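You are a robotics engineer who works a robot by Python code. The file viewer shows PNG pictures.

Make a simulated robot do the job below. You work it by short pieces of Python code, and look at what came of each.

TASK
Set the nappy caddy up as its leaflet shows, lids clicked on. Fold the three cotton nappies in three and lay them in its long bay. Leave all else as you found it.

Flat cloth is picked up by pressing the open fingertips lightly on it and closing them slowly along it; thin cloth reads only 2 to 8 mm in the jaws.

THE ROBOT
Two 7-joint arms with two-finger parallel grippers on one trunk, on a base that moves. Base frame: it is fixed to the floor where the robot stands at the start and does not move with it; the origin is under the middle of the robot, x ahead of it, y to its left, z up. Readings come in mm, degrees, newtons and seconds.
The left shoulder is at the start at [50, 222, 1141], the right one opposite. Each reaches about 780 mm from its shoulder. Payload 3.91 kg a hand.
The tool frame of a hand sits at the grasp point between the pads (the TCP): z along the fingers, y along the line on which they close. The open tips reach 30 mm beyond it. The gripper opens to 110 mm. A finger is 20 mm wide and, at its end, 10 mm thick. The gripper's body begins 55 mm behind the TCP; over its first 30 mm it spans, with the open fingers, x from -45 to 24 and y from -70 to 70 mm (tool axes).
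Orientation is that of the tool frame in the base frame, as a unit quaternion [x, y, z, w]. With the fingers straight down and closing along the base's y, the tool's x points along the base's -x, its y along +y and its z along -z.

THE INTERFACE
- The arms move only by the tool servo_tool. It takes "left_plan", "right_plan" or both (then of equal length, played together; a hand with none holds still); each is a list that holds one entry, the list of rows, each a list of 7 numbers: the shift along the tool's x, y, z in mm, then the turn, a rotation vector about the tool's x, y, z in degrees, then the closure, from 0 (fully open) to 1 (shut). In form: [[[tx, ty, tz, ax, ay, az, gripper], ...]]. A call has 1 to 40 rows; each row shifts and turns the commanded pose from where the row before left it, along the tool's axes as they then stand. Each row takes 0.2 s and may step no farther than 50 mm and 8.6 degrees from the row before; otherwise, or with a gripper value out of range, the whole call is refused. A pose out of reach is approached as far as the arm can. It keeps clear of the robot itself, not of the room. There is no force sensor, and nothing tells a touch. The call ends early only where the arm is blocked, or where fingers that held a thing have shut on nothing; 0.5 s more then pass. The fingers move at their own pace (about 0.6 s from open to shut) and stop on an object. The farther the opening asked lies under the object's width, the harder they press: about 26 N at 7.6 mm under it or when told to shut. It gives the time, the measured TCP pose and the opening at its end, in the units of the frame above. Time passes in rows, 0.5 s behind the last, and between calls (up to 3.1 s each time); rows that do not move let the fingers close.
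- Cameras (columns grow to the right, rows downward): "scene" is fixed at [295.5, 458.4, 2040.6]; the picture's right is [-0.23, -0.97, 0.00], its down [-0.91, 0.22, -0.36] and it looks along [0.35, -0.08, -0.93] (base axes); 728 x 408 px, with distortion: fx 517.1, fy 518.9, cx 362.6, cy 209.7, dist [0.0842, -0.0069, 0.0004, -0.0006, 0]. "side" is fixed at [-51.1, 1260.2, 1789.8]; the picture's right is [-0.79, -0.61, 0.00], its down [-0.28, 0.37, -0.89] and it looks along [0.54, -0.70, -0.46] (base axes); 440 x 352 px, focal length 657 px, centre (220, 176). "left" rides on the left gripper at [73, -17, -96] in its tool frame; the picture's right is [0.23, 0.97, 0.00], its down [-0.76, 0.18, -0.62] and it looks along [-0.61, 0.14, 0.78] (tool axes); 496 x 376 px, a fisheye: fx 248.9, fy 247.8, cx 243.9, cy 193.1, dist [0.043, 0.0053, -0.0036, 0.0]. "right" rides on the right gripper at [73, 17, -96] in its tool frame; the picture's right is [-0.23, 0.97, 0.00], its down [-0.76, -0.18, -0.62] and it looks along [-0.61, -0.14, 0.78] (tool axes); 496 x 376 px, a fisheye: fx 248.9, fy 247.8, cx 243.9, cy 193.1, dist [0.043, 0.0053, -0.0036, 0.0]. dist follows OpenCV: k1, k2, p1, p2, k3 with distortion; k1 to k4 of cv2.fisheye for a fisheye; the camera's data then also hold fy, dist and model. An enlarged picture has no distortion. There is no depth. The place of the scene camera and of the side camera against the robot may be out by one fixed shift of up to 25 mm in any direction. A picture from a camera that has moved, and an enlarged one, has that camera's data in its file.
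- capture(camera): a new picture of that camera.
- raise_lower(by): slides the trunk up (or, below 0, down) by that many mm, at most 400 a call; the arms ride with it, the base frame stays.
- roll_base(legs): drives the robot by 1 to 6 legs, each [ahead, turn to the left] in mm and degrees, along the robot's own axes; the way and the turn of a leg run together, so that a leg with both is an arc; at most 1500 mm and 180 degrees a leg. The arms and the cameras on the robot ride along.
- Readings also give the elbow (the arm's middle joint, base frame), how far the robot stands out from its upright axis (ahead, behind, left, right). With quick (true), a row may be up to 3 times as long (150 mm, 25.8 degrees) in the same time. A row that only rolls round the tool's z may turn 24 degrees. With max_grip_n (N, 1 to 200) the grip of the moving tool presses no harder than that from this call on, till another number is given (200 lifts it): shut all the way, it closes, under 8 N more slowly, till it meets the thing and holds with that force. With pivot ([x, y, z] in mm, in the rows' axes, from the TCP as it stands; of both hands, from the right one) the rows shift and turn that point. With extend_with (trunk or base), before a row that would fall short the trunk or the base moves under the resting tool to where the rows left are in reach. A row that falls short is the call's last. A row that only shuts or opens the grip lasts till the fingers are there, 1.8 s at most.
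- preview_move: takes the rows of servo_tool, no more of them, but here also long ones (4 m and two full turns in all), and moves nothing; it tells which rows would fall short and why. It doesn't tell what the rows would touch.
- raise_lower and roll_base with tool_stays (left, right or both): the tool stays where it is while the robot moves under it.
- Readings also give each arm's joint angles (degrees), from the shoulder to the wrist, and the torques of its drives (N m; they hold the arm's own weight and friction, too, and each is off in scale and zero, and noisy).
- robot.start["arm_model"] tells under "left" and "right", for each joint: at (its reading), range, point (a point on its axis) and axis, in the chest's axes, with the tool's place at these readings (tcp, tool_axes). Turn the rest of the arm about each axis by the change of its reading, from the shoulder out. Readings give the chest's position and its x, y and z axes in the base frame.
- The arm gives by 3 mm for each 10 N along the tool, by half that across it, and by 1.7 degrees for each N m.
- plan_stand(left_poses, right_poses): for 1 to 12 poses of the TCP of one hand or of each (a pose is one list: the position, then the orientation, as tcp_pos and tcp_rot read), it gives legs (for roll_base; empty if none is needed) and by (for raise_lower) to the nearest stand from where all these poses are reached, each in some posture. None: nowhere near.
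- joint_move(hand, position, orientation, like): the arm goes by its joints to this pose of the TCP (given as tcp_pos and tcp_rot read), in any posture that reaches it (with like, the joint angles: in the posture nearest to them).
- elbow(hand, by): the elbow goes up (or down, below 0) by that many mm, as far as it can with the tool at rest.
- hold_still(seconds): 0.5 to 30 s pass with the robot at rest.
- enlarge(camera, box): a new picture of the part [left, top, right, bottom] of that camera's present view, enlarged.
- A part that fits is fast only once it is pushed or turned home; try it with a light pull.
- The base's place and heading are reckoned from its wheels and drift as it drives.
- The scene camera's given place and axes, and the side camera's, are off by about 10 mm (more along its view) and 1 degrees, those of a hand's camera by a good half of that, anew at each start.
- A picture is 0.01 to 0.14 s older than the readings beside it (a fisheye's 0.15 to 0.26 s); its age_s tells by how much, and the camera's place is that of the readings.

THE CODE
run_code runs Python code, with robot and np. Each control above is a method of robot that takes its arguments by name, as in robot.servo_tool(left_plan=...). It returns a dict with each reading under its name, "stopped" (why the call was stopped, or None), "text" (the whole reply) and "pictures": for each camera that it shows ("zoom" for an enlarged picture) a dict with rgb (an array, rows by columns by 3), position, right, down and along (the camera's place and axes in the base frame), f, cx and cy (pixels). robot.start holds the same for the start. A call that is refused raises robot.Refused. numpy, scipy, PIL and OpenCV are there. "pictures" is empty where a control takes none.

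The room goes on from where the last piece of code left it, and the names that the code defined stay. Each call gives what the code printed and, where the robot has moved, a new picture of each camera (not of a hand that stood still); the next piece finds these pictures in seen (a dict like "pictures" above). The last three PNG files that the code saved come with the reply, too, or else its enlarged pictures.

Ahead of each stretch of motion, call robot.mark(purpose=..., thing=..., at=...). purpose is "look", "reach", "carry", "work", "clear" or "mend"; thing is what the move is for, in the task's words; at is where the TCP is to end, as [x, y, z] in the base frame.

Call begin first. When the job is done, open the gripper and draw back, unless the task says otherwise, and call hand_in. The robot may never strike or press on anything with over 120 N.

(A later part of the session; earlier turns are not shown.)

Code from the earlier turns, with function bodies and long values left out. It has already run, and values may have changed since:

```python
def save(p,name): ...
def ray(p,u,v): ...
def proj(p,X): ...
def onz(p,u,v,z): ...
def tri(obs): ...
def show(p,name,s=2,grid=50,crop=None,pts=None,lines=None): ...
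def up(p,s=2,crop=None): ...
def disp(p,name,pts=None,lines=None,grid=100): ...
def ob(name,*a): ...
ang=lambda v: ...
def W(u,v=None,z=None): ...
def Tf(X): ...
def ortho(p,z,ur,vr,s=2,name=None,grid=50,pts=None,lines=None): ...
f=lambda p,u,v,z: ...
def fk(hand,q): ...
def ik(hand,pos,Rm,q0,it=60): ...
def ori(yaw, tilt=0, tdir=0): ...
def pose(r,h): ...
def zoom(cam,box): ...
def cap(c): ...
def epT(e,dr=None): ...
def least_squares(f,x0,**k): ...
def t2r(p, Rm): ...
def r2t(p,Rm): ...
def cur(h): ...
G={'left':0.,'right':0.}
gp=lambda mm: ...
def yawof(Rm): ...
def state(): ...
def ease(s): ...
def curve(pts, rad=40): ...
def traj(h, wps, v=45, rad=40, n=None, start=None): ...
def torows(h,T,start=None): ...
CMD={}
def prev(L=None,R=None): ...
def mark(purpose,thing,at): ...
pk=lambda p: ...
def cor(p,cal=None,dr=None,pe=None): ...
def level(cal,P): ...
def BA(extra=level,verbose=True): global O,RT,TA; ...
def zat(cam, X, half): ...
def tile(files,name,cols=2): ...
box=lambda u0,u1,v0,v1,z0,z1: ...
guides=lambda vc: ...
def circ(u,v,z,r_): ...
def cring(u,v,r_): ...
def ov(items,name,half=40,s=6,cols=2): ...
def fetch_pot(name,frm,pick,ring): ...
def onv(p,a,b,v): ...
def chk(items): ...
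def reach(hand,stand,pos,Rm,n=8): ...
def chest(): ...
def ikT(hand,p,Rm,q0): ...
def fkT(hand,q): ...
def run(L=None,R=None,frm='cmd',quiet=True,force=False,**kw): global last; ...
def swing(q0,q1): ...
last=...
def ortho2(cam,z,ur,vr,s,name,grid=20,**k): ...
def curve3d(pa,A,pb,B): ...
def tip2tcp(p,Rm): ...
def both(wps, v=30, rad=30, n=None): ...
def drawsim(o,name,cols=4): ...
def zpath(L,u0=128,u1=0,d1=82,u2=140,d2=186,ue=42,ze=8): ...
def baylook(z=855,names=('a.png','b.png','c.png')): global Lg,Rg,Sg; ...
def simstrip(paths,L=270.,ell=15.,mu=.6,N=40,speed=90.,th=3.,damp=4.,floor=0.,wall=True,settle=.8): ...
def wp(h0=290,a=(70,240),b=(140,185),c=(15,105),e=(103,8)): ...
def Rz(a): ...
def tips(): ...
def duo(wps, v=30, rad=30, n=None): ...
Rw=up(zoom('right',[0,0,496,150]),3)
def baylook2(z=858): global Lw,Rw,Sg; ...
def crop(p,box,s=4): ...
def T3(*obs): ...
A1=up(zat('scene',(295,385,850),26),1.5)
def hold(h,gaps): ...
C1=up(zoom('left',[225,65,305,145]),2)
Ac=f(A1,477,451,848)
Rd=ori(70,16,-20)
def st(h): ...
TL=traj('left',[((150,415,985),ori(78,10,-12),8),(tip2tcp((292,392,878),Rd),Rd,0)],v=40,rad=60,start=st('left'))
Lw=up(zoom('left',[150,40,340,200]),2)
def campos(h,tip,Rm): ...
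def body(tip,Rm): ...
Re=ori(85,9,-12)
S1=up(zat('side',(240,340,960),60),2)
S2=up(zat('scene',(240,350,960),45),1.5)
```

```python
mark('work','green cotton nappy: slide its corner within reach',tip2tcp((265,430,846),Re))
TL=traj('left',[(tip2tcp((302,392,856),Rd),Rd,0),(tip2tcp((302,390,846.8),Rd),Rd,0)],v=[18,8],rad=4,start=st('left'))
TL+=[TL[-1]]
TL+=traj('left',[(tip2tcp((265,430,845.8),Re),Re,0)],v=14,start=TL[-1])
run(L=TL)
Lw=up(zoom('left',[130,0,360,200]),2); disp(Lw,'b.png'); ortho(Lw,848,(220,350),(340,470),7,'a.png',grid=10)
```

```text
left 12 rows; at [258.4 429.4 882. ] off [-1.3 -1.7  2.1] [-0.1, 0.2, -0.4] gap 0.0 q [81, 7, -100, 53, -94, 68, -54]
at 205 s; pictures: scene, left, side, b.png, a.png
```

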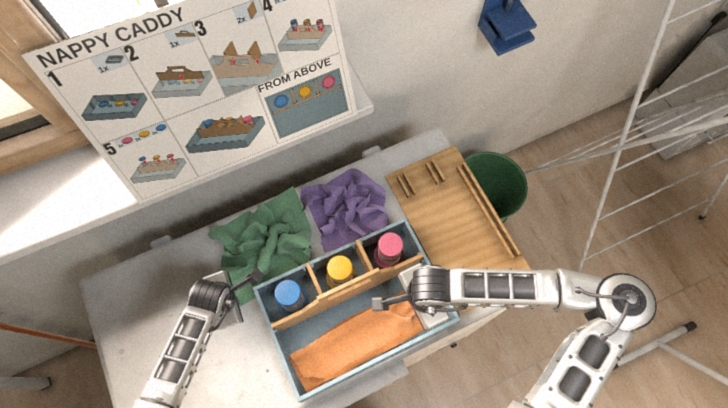

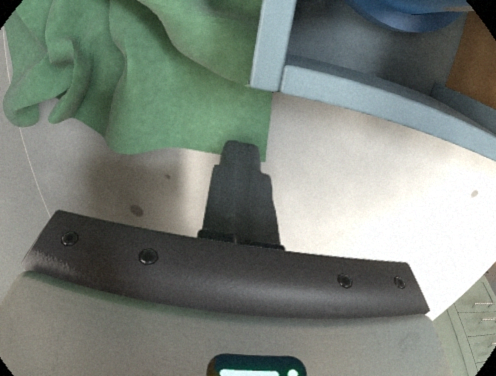

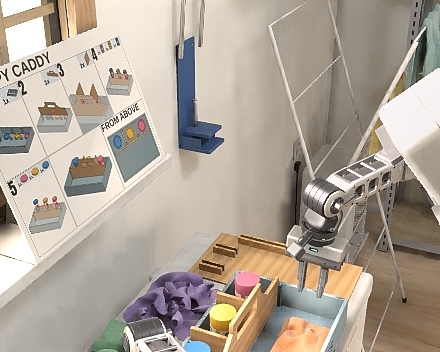

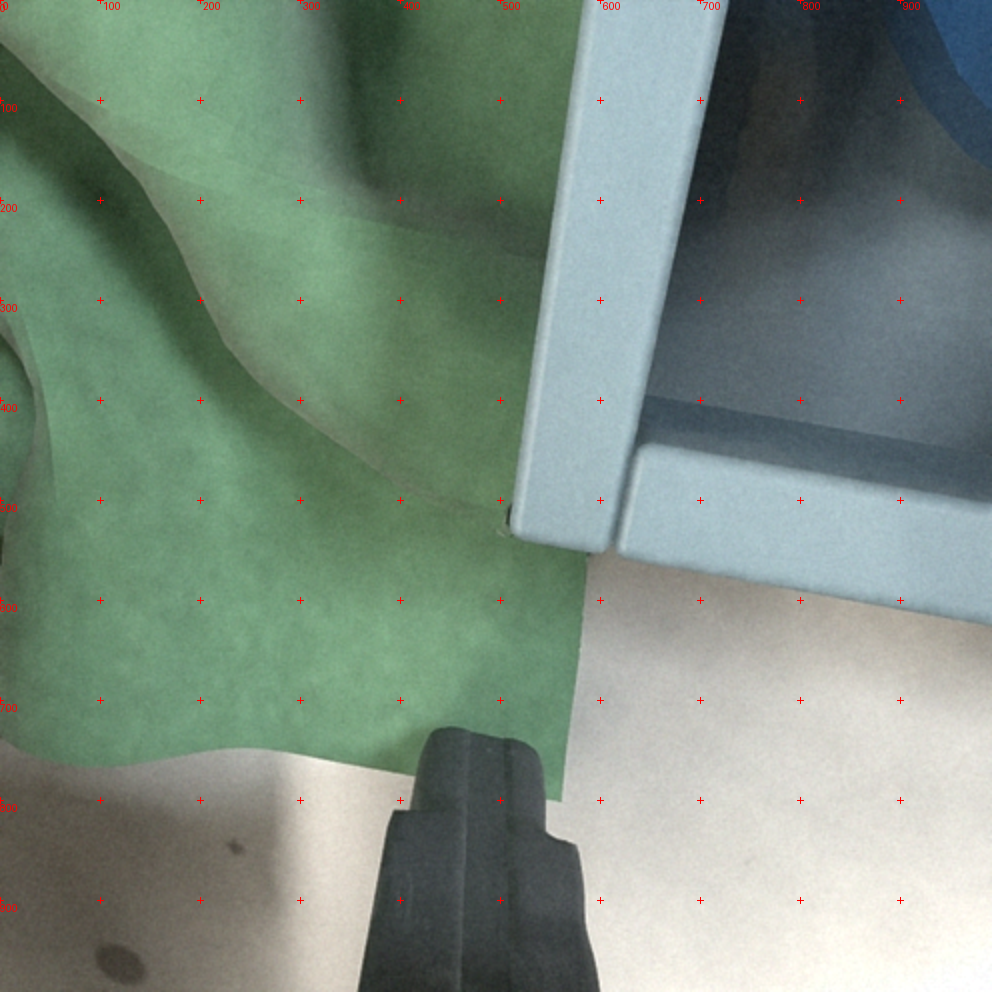

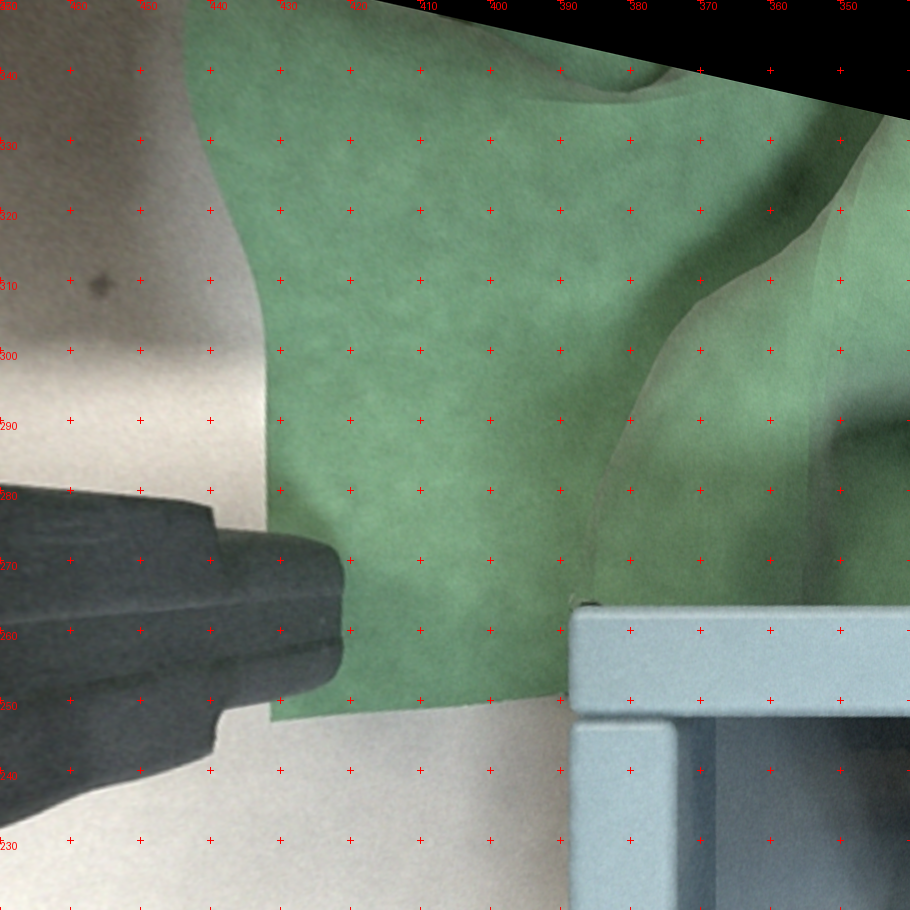

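```python
Rp=ori(95,0)
def pinch_rows(h,c,Rm,gap,start,z=879.5,hover=886,v=12):
    T=traj(h,[((start[0][0],start[0][1],hover),None,None),((c[0],c[1],hover),Rm,gap)],v=v,rad=3,start=start)
    p=np.array([c[0],c[1],z]); T+=[(p+[0,0,2.5],Rm,gp(gap)),(p,Rm,gp(gap)),(p,Rm,gp(gap))]
    return T
T1=pinch_rows('left',(266.5,422),Rp,27,st('left'))
print(robot.preview_move(left_plan=[torows('left',T1,start=r2t(*CMD['left']))])['text'])
print(ikT('left',T1[-1][0],Rp,last['left_joint angles']))
```

```text
every row is in reach
(array([ 79.3,  -6.5, -98.7,  27. , -88.2,  77.1, -58.5]), np.float64(0.0248617671819858))
at 205 s; pictures: scene, side
```

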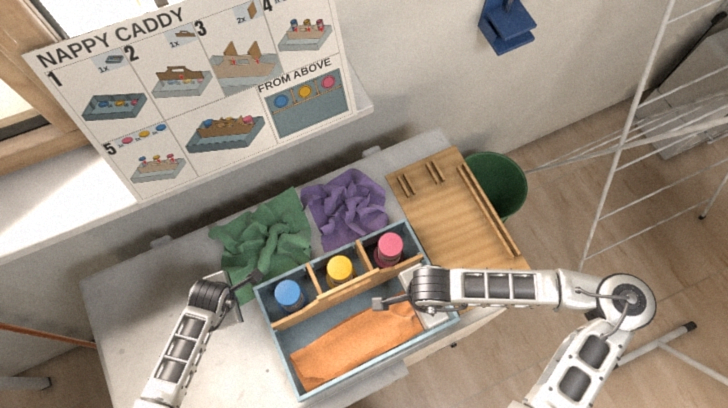

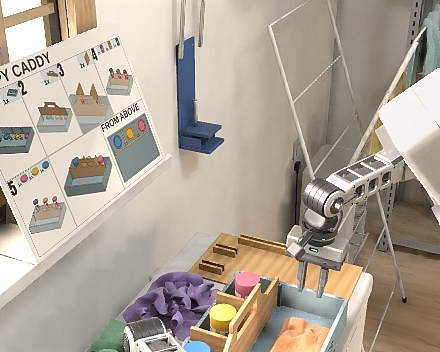

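```python
mark('reach','green cotton nappy: near-left corner',(266.5,422,879.5))
T1=pinch_rows('left',(266.5,422),Rp,27,st('left'),hover=887)
run(L=T1)
Lw=up(zoom('left',[170,70,320,200]),2); disp(Lw,'b.png'); ortho(Lw,848,(220,310),(380,460),9,'a.png',grid=10)
```

```text
left 7 rows; at [264.6 420.7 881.5] off [-1.9 -1.3  2. ] [-0.2, 0.2, -0.3] gap 27.0 q [79, -6, -98, 28, -88, 78, -58]
at 207 s; pictures: scene, left, side, b.png, a.png
```

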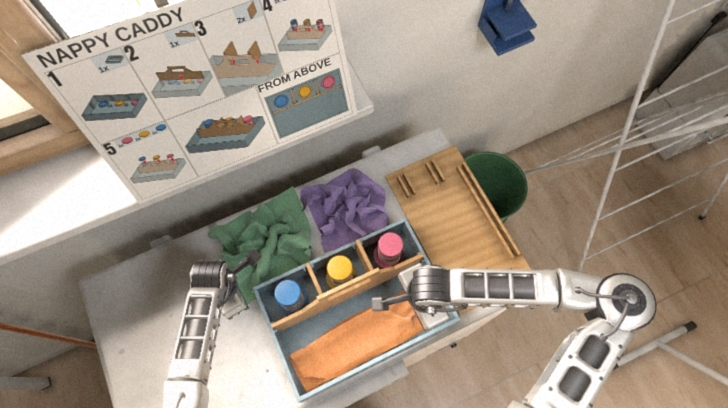

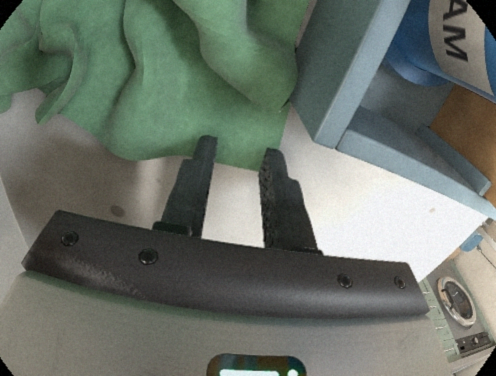

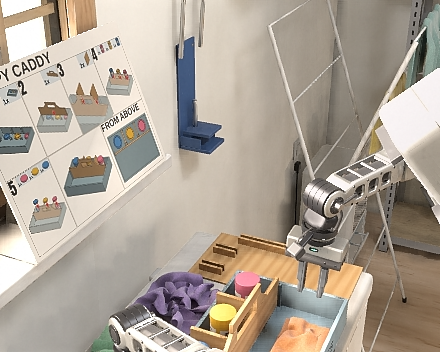

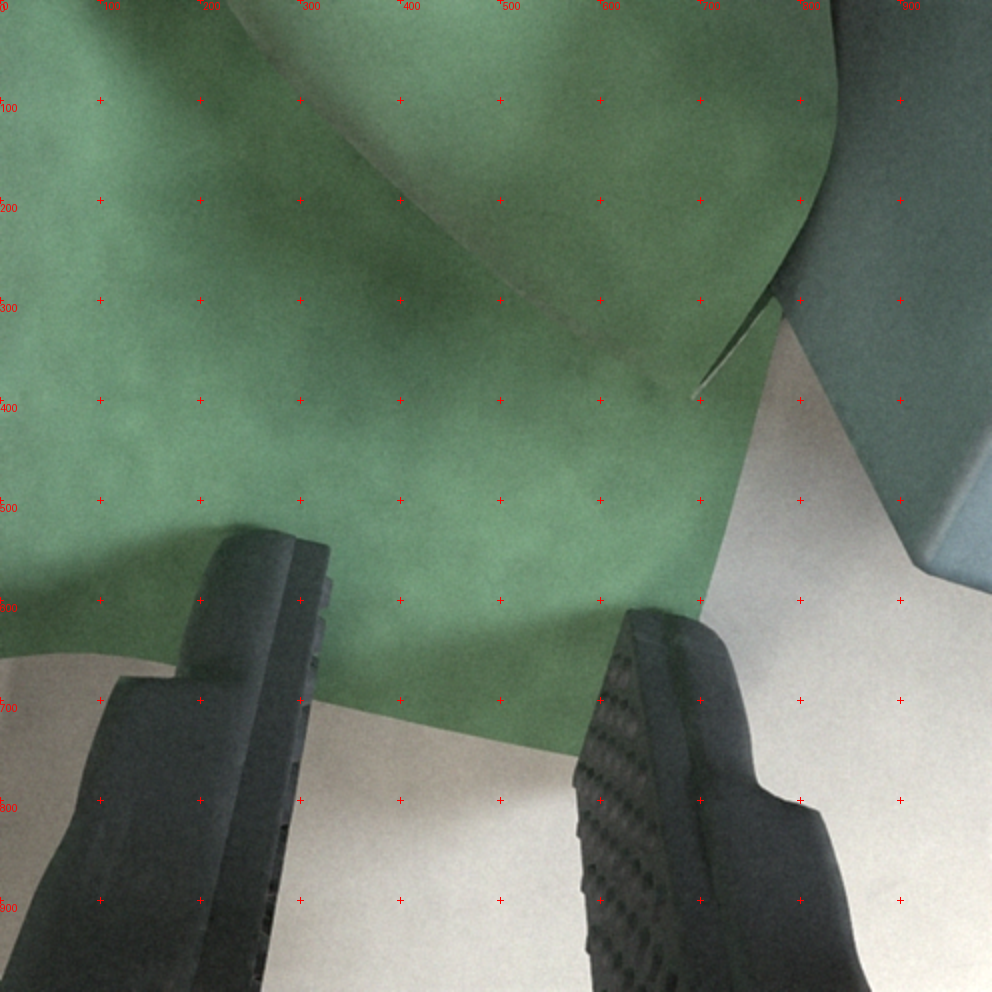

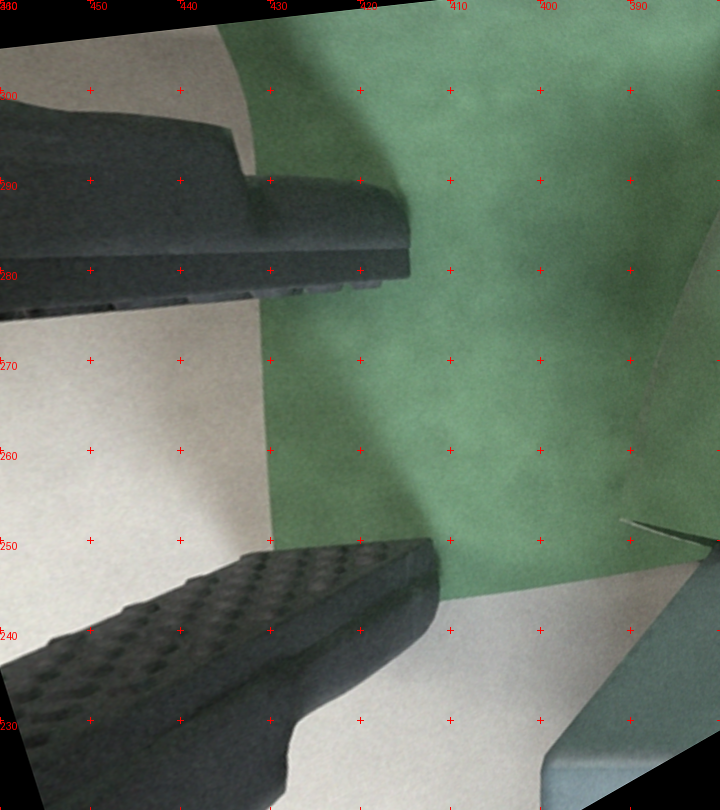

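```python
mark('work','green cotton nappy: pinch its corner',(266.5,422,879.5))
run(L=hold('left',[23,19,15,10,5,0,0,0]))
Lw=up(zoom('left',[170,70,320,200]),2); disp(Lw,'b.png')
```

```text
left 8 rows; at [265.1 420.4 881.6] off [-1.4 -1.6  2.1] [-0.2, 0.2, -0.2] gap 8.3 q [79, -6, -98, 28, -88, 78, -58]
at 209 s; pictures: scene, left, side, b.png
```

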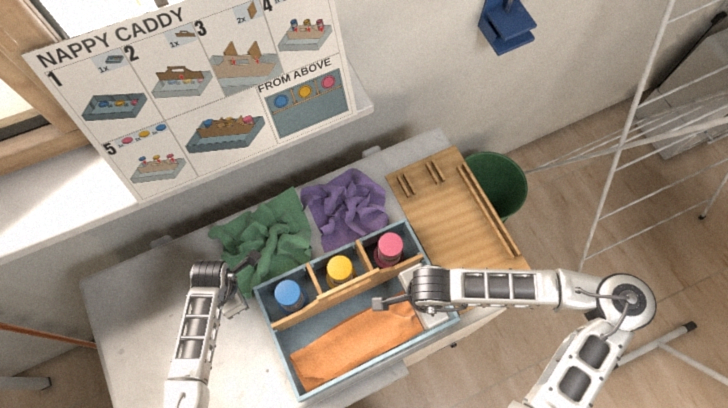

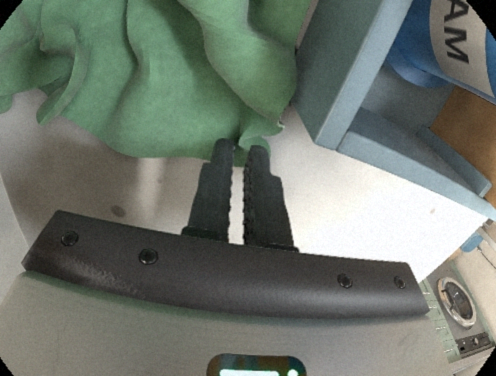

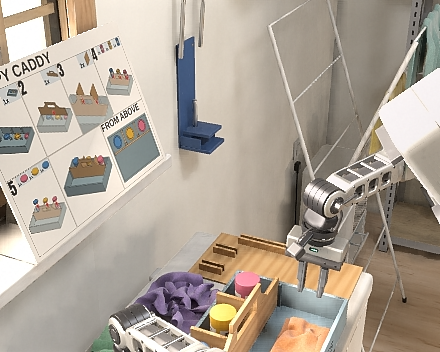

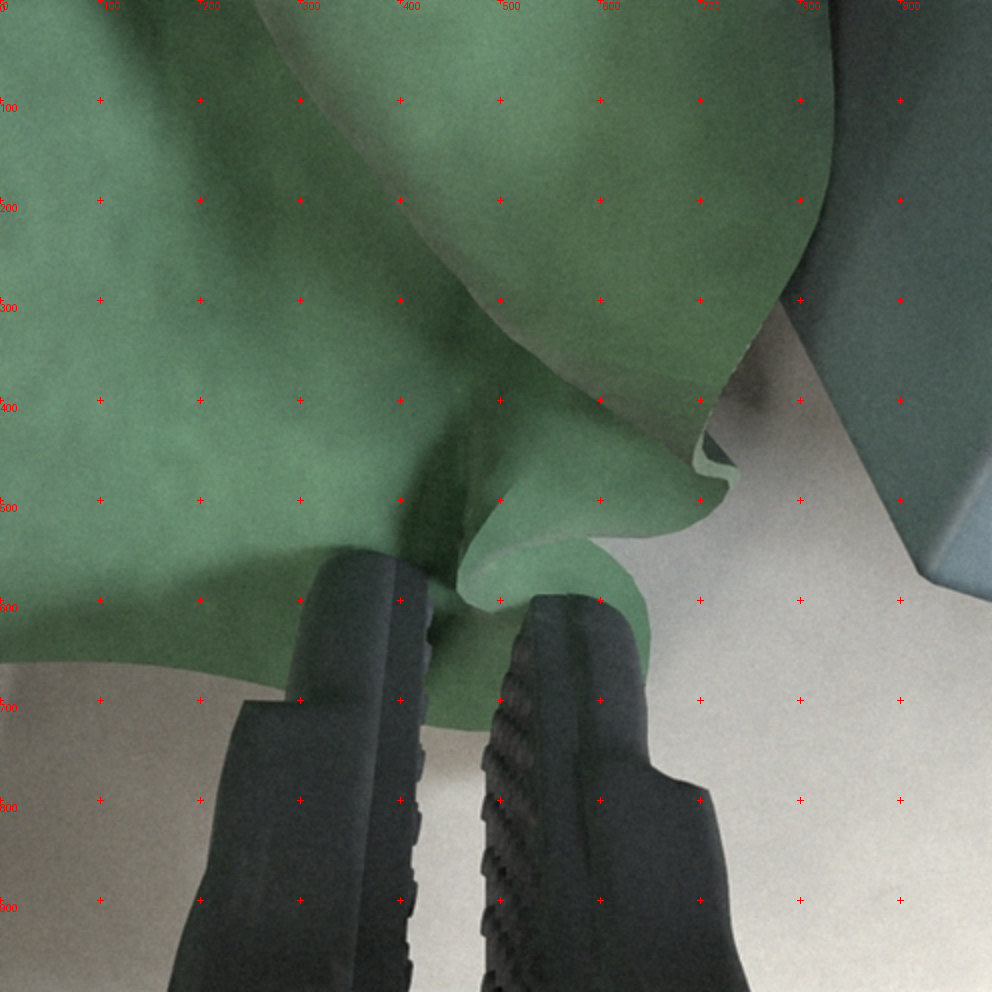

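```python
mark('carry','green cotton nappy: lift its corner',(264,424,905))
p0,R0_=r2t(*CMD['left'])
TL=[(p0+[0,0,dz],R0_,1.) for dz in (1,2,3.5,6,10,17)]+[(p0+[-2,2,25],R0_,1.)]
run(L=TL)
Lw=up(zoom('left',[170,70,320,200]),2); disp(Lw,'b.png')
```

```text
left 7 rows; at [261.8 422.6 904.9] off [-2.7 -1.4  0.4] [-0.1, 0.1, -0.3] gap 1.8 q [82, -2, -98, 36, -88, 79, -54]
at 211 s; pictures: scene, left, side, b.png
```

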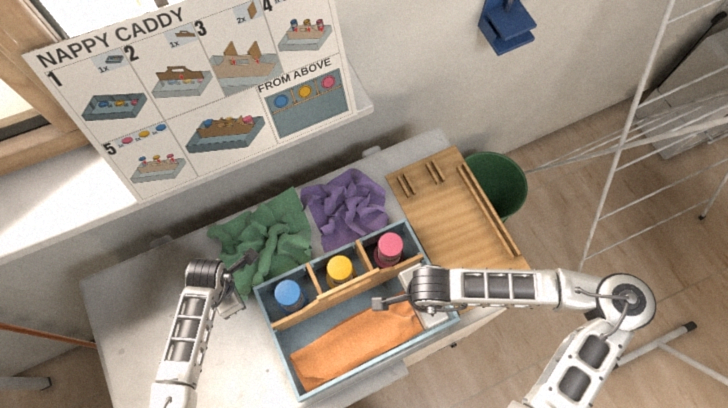

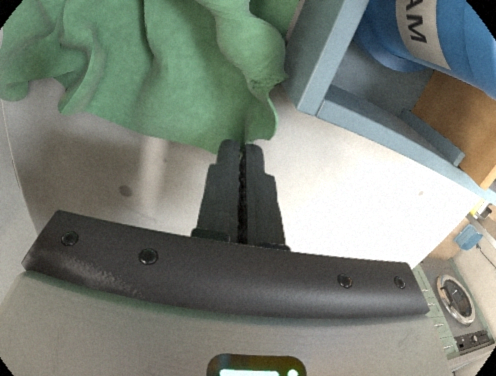

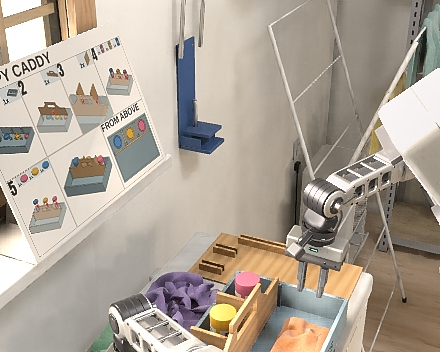

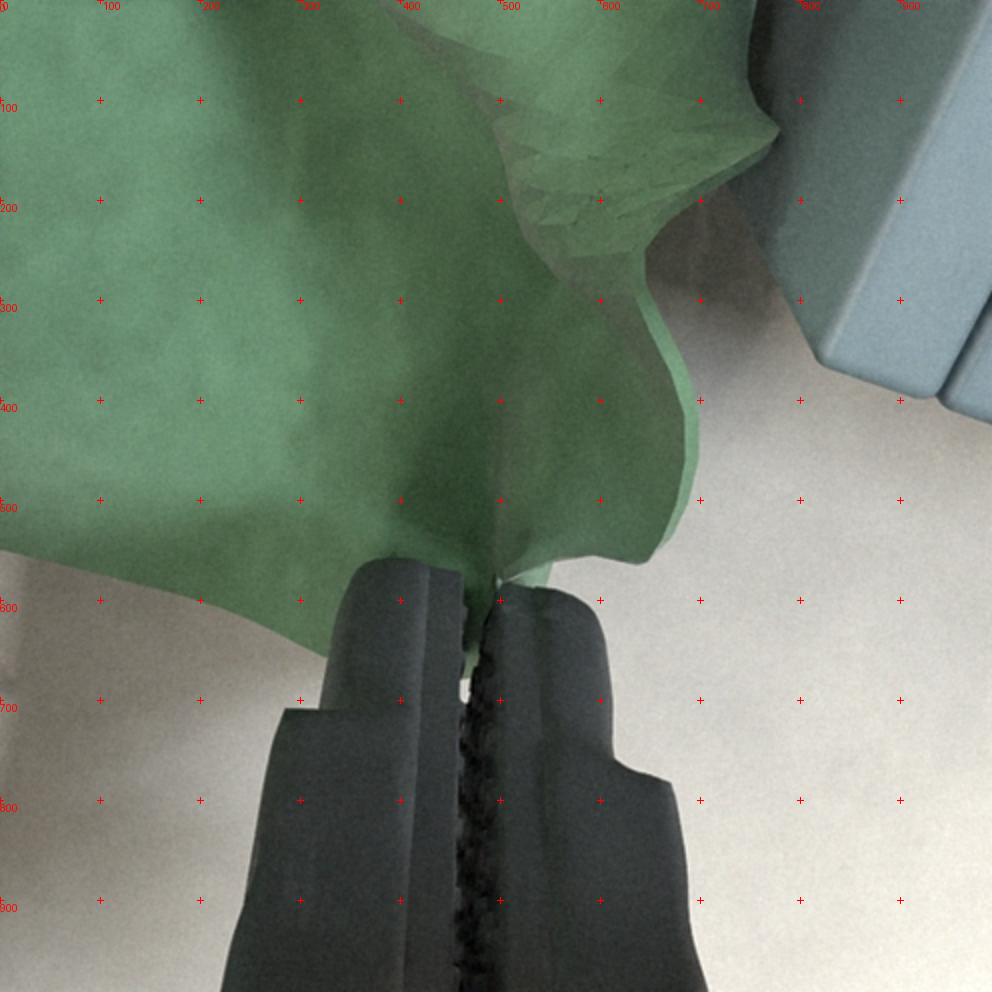

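```python
Rh=ori(92,35)
mark('carry','green cotton nappy: let it hang by one corner',tip2tcp((125,500,1280),Rh))
TL=traj('left',[(tip2tcp((275,440,1000),ori(94,10)),ori(94,10),None),(tip2tcp((255,470,1140),ori(93,25)),ori(93,25),None),(tip2tcp((170,492,1240),ori(92,33)),ori(92,33),None),(tip2tcp((125,500,1280),Rh),Rh,None)],v=[32,36,28,20],rad=60,start=st('left'))
Rq=ori(-90,70,90)
TR=traj('right',[((65,140,1045),ori(-90,25,90),50),((70,250,1040),Rq,60)],n=len(TL),start=st('right'))
print(len(TL)); 
for h,T in(('left',TL),('right',TR)):
    q=np.array(last[h+'_joint angles'])
    for i,t in enumerate(T):
        q,e=ikT(h,t[0],t[1],q)
        if i%4==0 or i==len(T)-1: print(h,i,np.round(q),round(e,1))
run(L=TL,R=TR)
Sg=up(zat('scene',(130,490,1030),85),1.5); disp(Sg,'a.png')
Dg=up(zat('side',(130,490,1030),150),2.5); disp(Dg,'b.png')
Rw=up(zoom('right',[100,0,400,200]),2); disp(Rw,'c.png')
```

```text
18
left 0 [ 83.  -1. -98.  37. -88.  79. -53.] 0.1
left 4 [ 96.  10. -95.  59. -89.  82. -44.] 0.0
left 8 [110.  23. -91.  81. -92.  84. -36.] 0.0
left 12 [120.  33. -86.  96. -89.  89. -31.] 0.0
left 16 [127.  38. -81. 103. -84.  96. -28.] 0.0
left 17 [128.  38. -81. 103. -83.  96. -28.] 0.1
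right 0 [ 102.   76. -103.  131.  -90.   85.  -28.] 0.1
right 4 [102.  78. -99. 128. -77.  75. -33.] 0.0
right 8 [ 99.  78. -98. 127. -67.  61. -40.] 0.0
right 12 [ 91.  78. -98. 126. -55.  45. -52.] 0.0
right 16 [ 79.  74. -95. 124. -34.  32. -76.] 0.0
right 17 [ 77.  74. -94. 124. -32.  31. -79.] 0.0
left 18 rows; at [ 104.9  500.4 1309.4] off [-0.3  0.4  1.2] [-0.2, 0.5, -0.1] gap 1.8 q [128, 38, -82, 103, -82, 96, -29]
right 18 rows; at [  71.1  250.1 1040.4] off [1.1 0.1 0.4] [-0.1, -0.0, 0.1] gap 59.8 q [78, 73, -94, 124, -32, 31, -79]
at 217 s; pictures: scene, right, left, side, a.png, b.png, c.png
```

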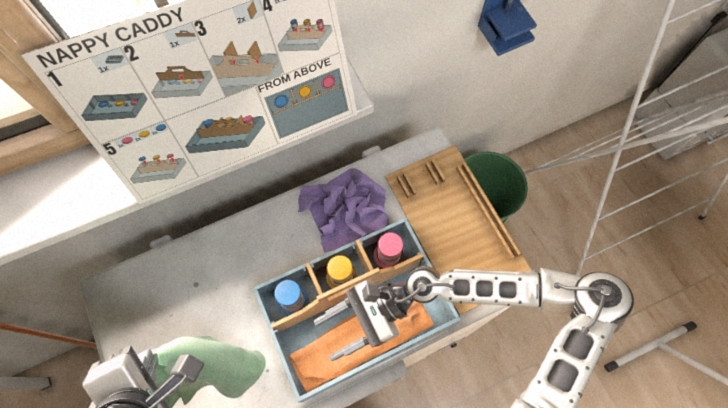

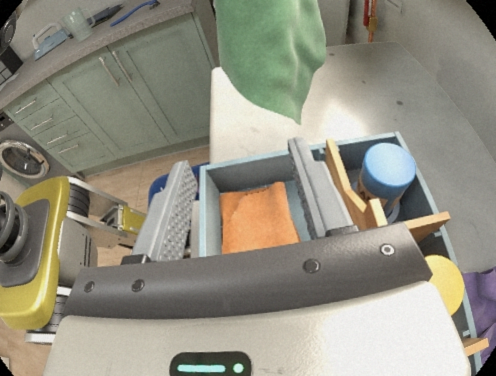

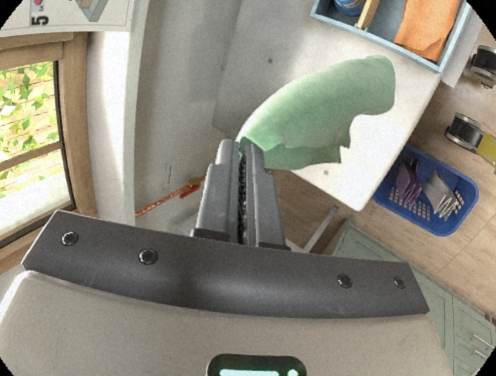

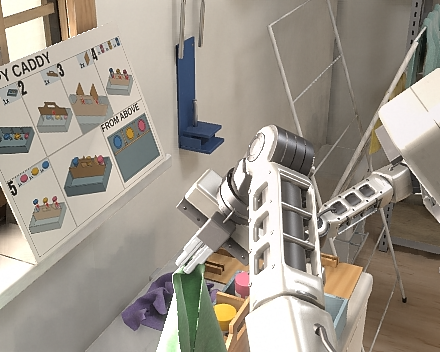

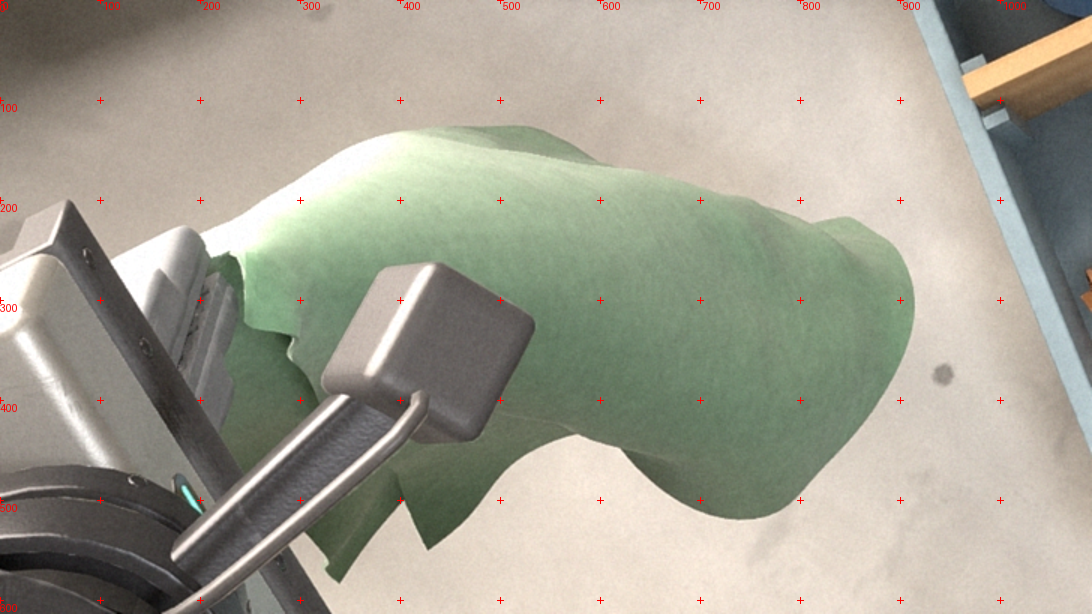

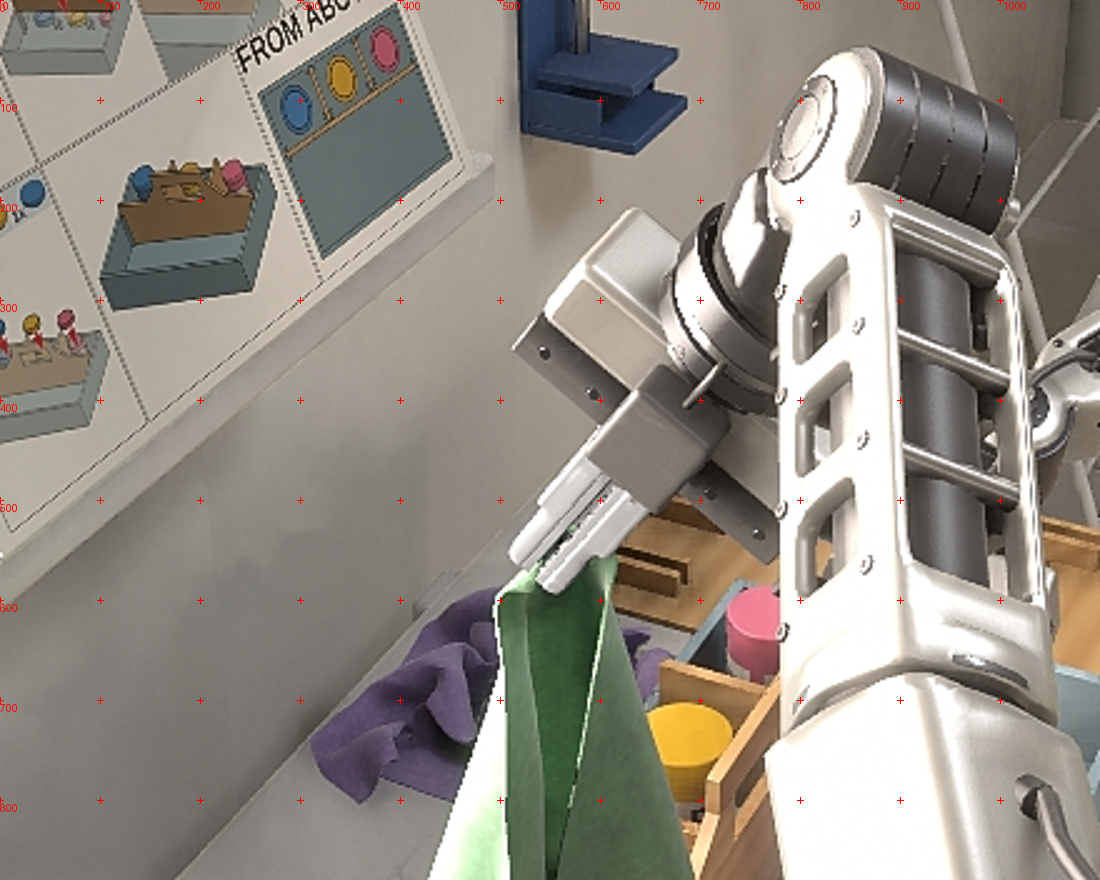

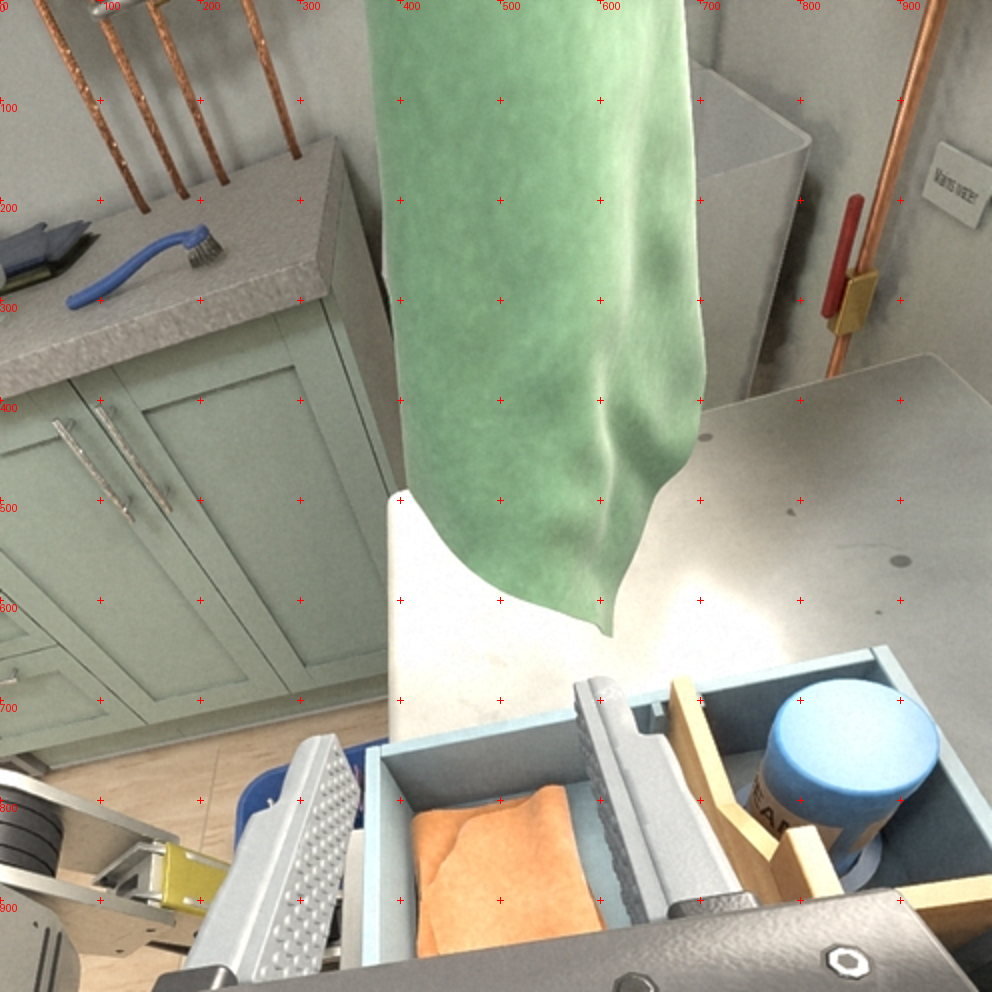

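```python
Lw=up(zoom('left',[235,40,405,210]),2); disp(Lw,'a.png')
Sg=up(zoom('scene',[140,340,270,408]),1.6); disp(Sg,'b.png')
Dg=up(zoom('side',[140,245,260,352]),2.5); disp(Dg,'c.png')
```

```text
at 218 s; pictures: a.png, b.png, c.png
```

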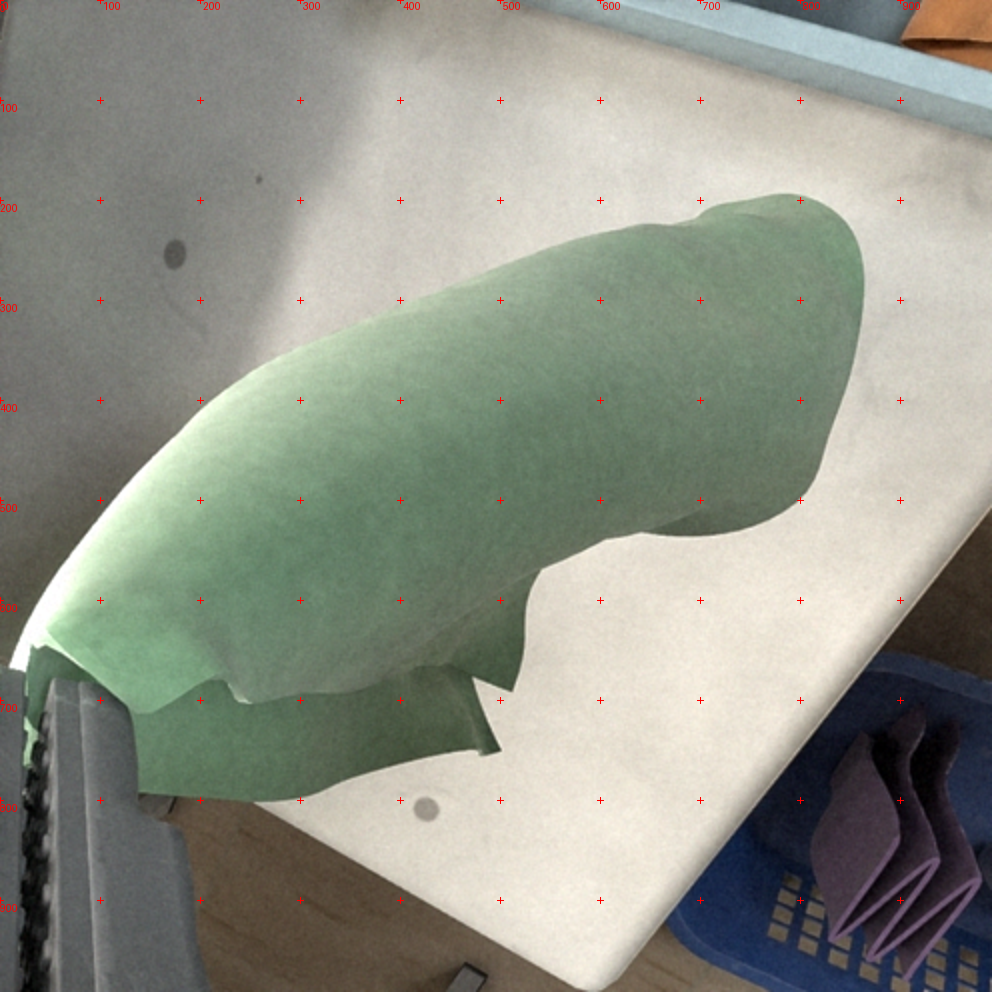

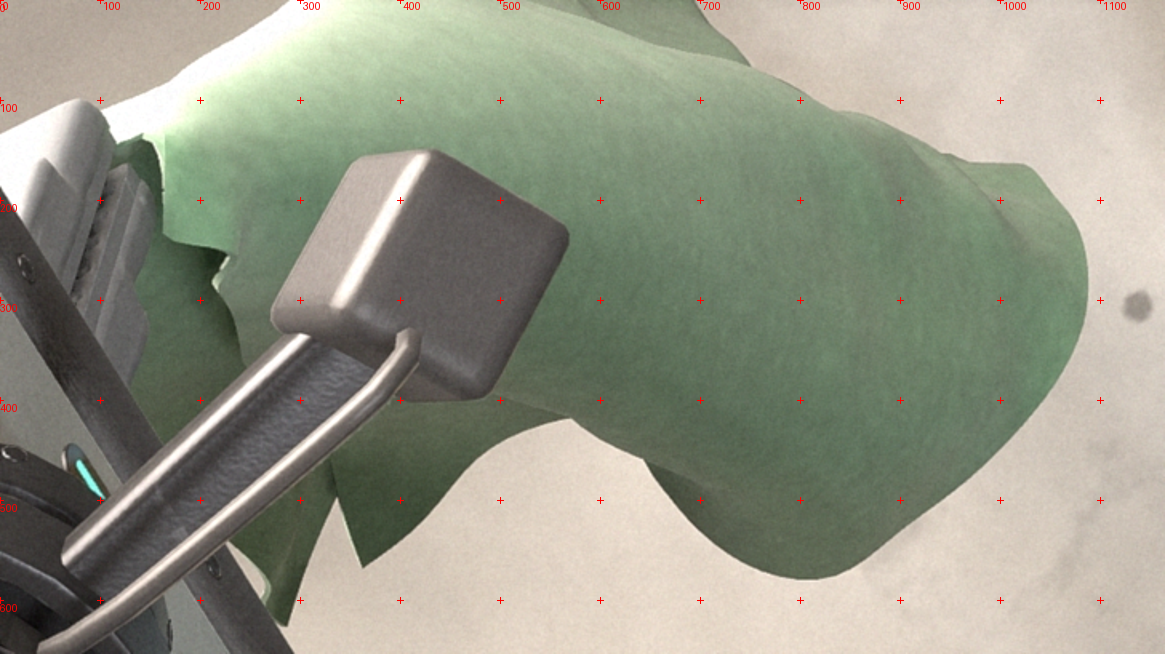

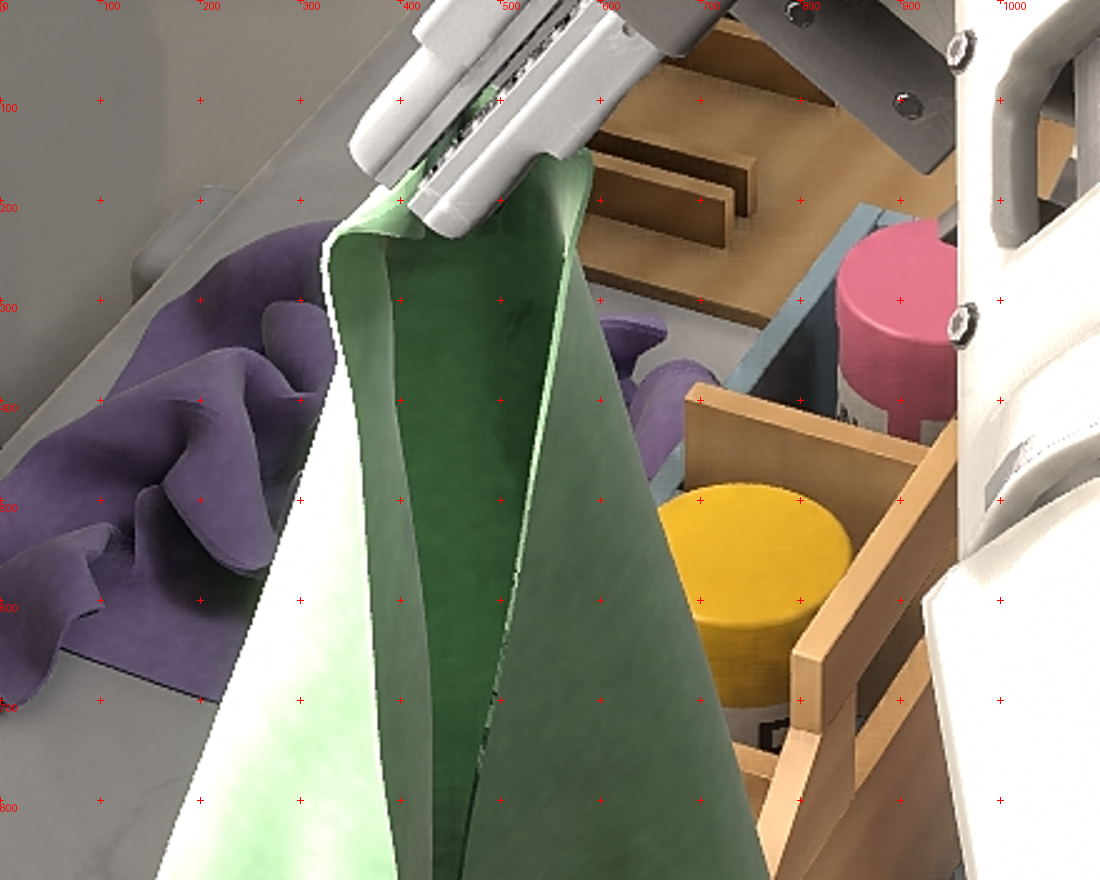

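```python
print('B',T3((Lw,513,691),(Sg,363,567)))
print('D',T3((Lw,500,751),(Sg,288,626)),T3((Lw,480,753),(Sg,270,620)))
print('C',T3((Rw,612,636),(Lw,690,220)))
for X,e in curve3d(Lw,[(522,655),(526,620),(530,590),(541,570)],Sg,[(363,567),(410,530),(460,477),(490,447),(530,427),(572,418)]): print('hem from B',np.round(X),e)
for X,e in curve3d(Lw,[(495,684),(475,677),(445,665)],Sg,[(363,567),(350,530),(337,495),(330,460),(325,430)]): print('edge AB',np.round(X),e)
for X,e in curve3d(Lw,[(650,533),(700,536),(750,528),(800,500),(825,450),(850,370),(864,280),(840,215),(790,194)],Sg,[(643,458),(700,530),(760,572),(820,578),(880,545),(960,480),(1040,400),(1085,320),(1085,250),(1050,190),(1020,163)]): print('hem',np.round(X),e)
for X,e in curve3d(Lw,[(490,725),(480,700),(472,680)],Sg,[(288,626),(305,575),(320,530),(337,495)]): print('hem from D',np.round(X),e)
print(np.round(Tf(cor(Lw)['position'])),np.round(Tf(cor(Sg)['position'])))
```

```text
B (array([ 93.5, 566.6, 980.5]), [1.1, 1.1])
D (array([  84. ,  573.3, 1018.1]), [1.9, 1.9]) (array([  89.2,  580.3, 1007.7]), [3.0, 3.0])
C (array([132. , 423.5, 912.4]), [5.9, 5.9])
hem from B [ 99. 561. 959.] 0.0
hem from B [104. 550. 958.] 0.0
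hem from B [108. 540. 958.] 0.0
hem from B [108. 532. 960.] 0.0
edge AB [  94.  545. 1051.] 0.0
edge AB [  96.  532. 1092.] 0.0
edge AB [ 107.  540. 1067.] 1.4
hem [ 83. 506. 965.] 0.0
hem [ 68. 497. 992.] 0.1
hem [  59.  477. 1081.] 0.0
hem [ 50. 480. 980.] 0.0
hem [ 52. 466. 973.] 0.1
hem [ 58. 446. 966.] 0.1
hem [ 69. 425. 960.] 0.1
hem [ 84. 412. 953.] 0.0
hem [ 99. 411. 947.] 0.1
hem from D [ 99. 603. 921.] 1.1
hem from D [115. 624. 841.] 0.3
hem from D [123. 618. 840.] 0.0
[  65.  431. 1397.] [ -74.  252. 2033.]
at 218 s; pictures: none, as the robot has not moved
```

```python
def chk(h,T,every=3):
    q=np.array(last[h+'_joint angles'])
    for i,t in enumerate(T):
        q,e=ikT(h,t[0],t[1],q)
        if i%every==0 or i==len(T)-1: print(h,i,np.round(q).astype(int).tolist(),round(e,1))
def tiptraj(h,wps,start=None,**kw):
    # like traj, but the way points and the path are those of the finger tips
    s=st(h) if start is None else start
    T=traj(h,wps,start=(s[0]+34.5*s[1][:,2],s[1],s[2]),**kw)
    return [(tip2tcp(p,Rm),Rm,g) for p,Rm,g in T]
TL=tiptraj('left',[((128,500,1298),ori(160,35,-25),None),((130,500,1310),ori(228,38,-50),None)],v=20)
print(len(TL)); chk('left',TL)
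print(robot.preview_move(left_plan=[torows('left',TL,start=r2t(*CMD['left']))])['text'])
```

```text
20
left 0 [128, 38, -82, 103, -82, 96, -26] 0.0
left 3 [128, 39, -81, 99, -78, 95, -7] 0.0
left 6 [128, 41, -81, 97, -75, 92, 13] 0.0
left 9 [128, 43, -81, 98, -73, 88, 34] 0.0
left 12 [128, 43, -82, 93, -67, 89, 53] 0.0
left 15 [128, 44, -83, 90, -62, 87, 72] 0.0
left 18 [128, 46, -84, 89, -58, 84, 92] 0.0
left 19 [128, 46, -84, 89, -58, 84, 94] 0.1
every row is in reach
at 218 s; pictures: scene, side
```

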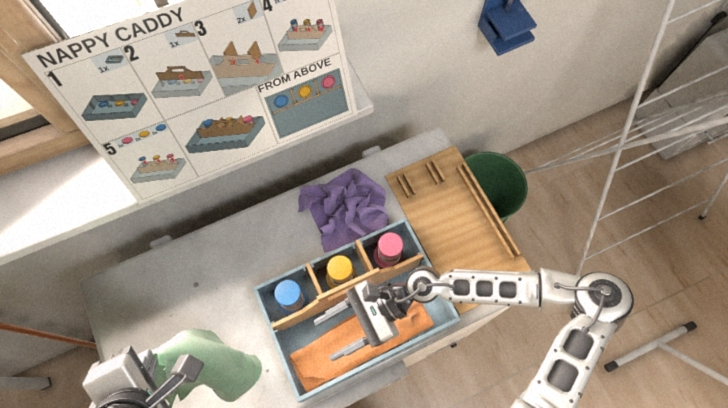

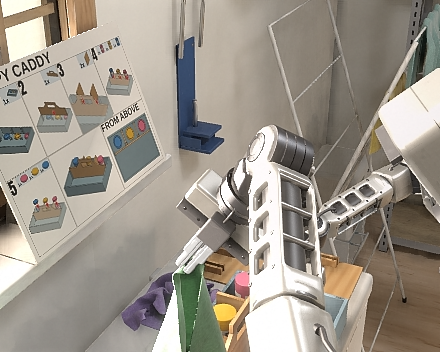

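```python
mark('carry','green cotton nappy: turn its free corner to the right hand',TL[-1][0])
run(L=TL)
Sg=up(zoom('scene',[130,300,310,408]),1.5); disp(Sg,'a.png')
Lw=up(zoom('left',[100,0,400,250]),2); disp(Lw,'b.png')
Rw=up(zoom('right',[170,0,370,170]),2); disp(Rw,'c.png')
```

```text
left 20 rows; at [ 116.4  516.3 1337.5] off [0.1 0.1 0.3] [-0.2, 0.4, -0.1] gap 2.2 q [128, 46, -85, 89, -57, 84, 94]
at 225 s; pictures: scene, left, side, a.png, b.png, c.png
```

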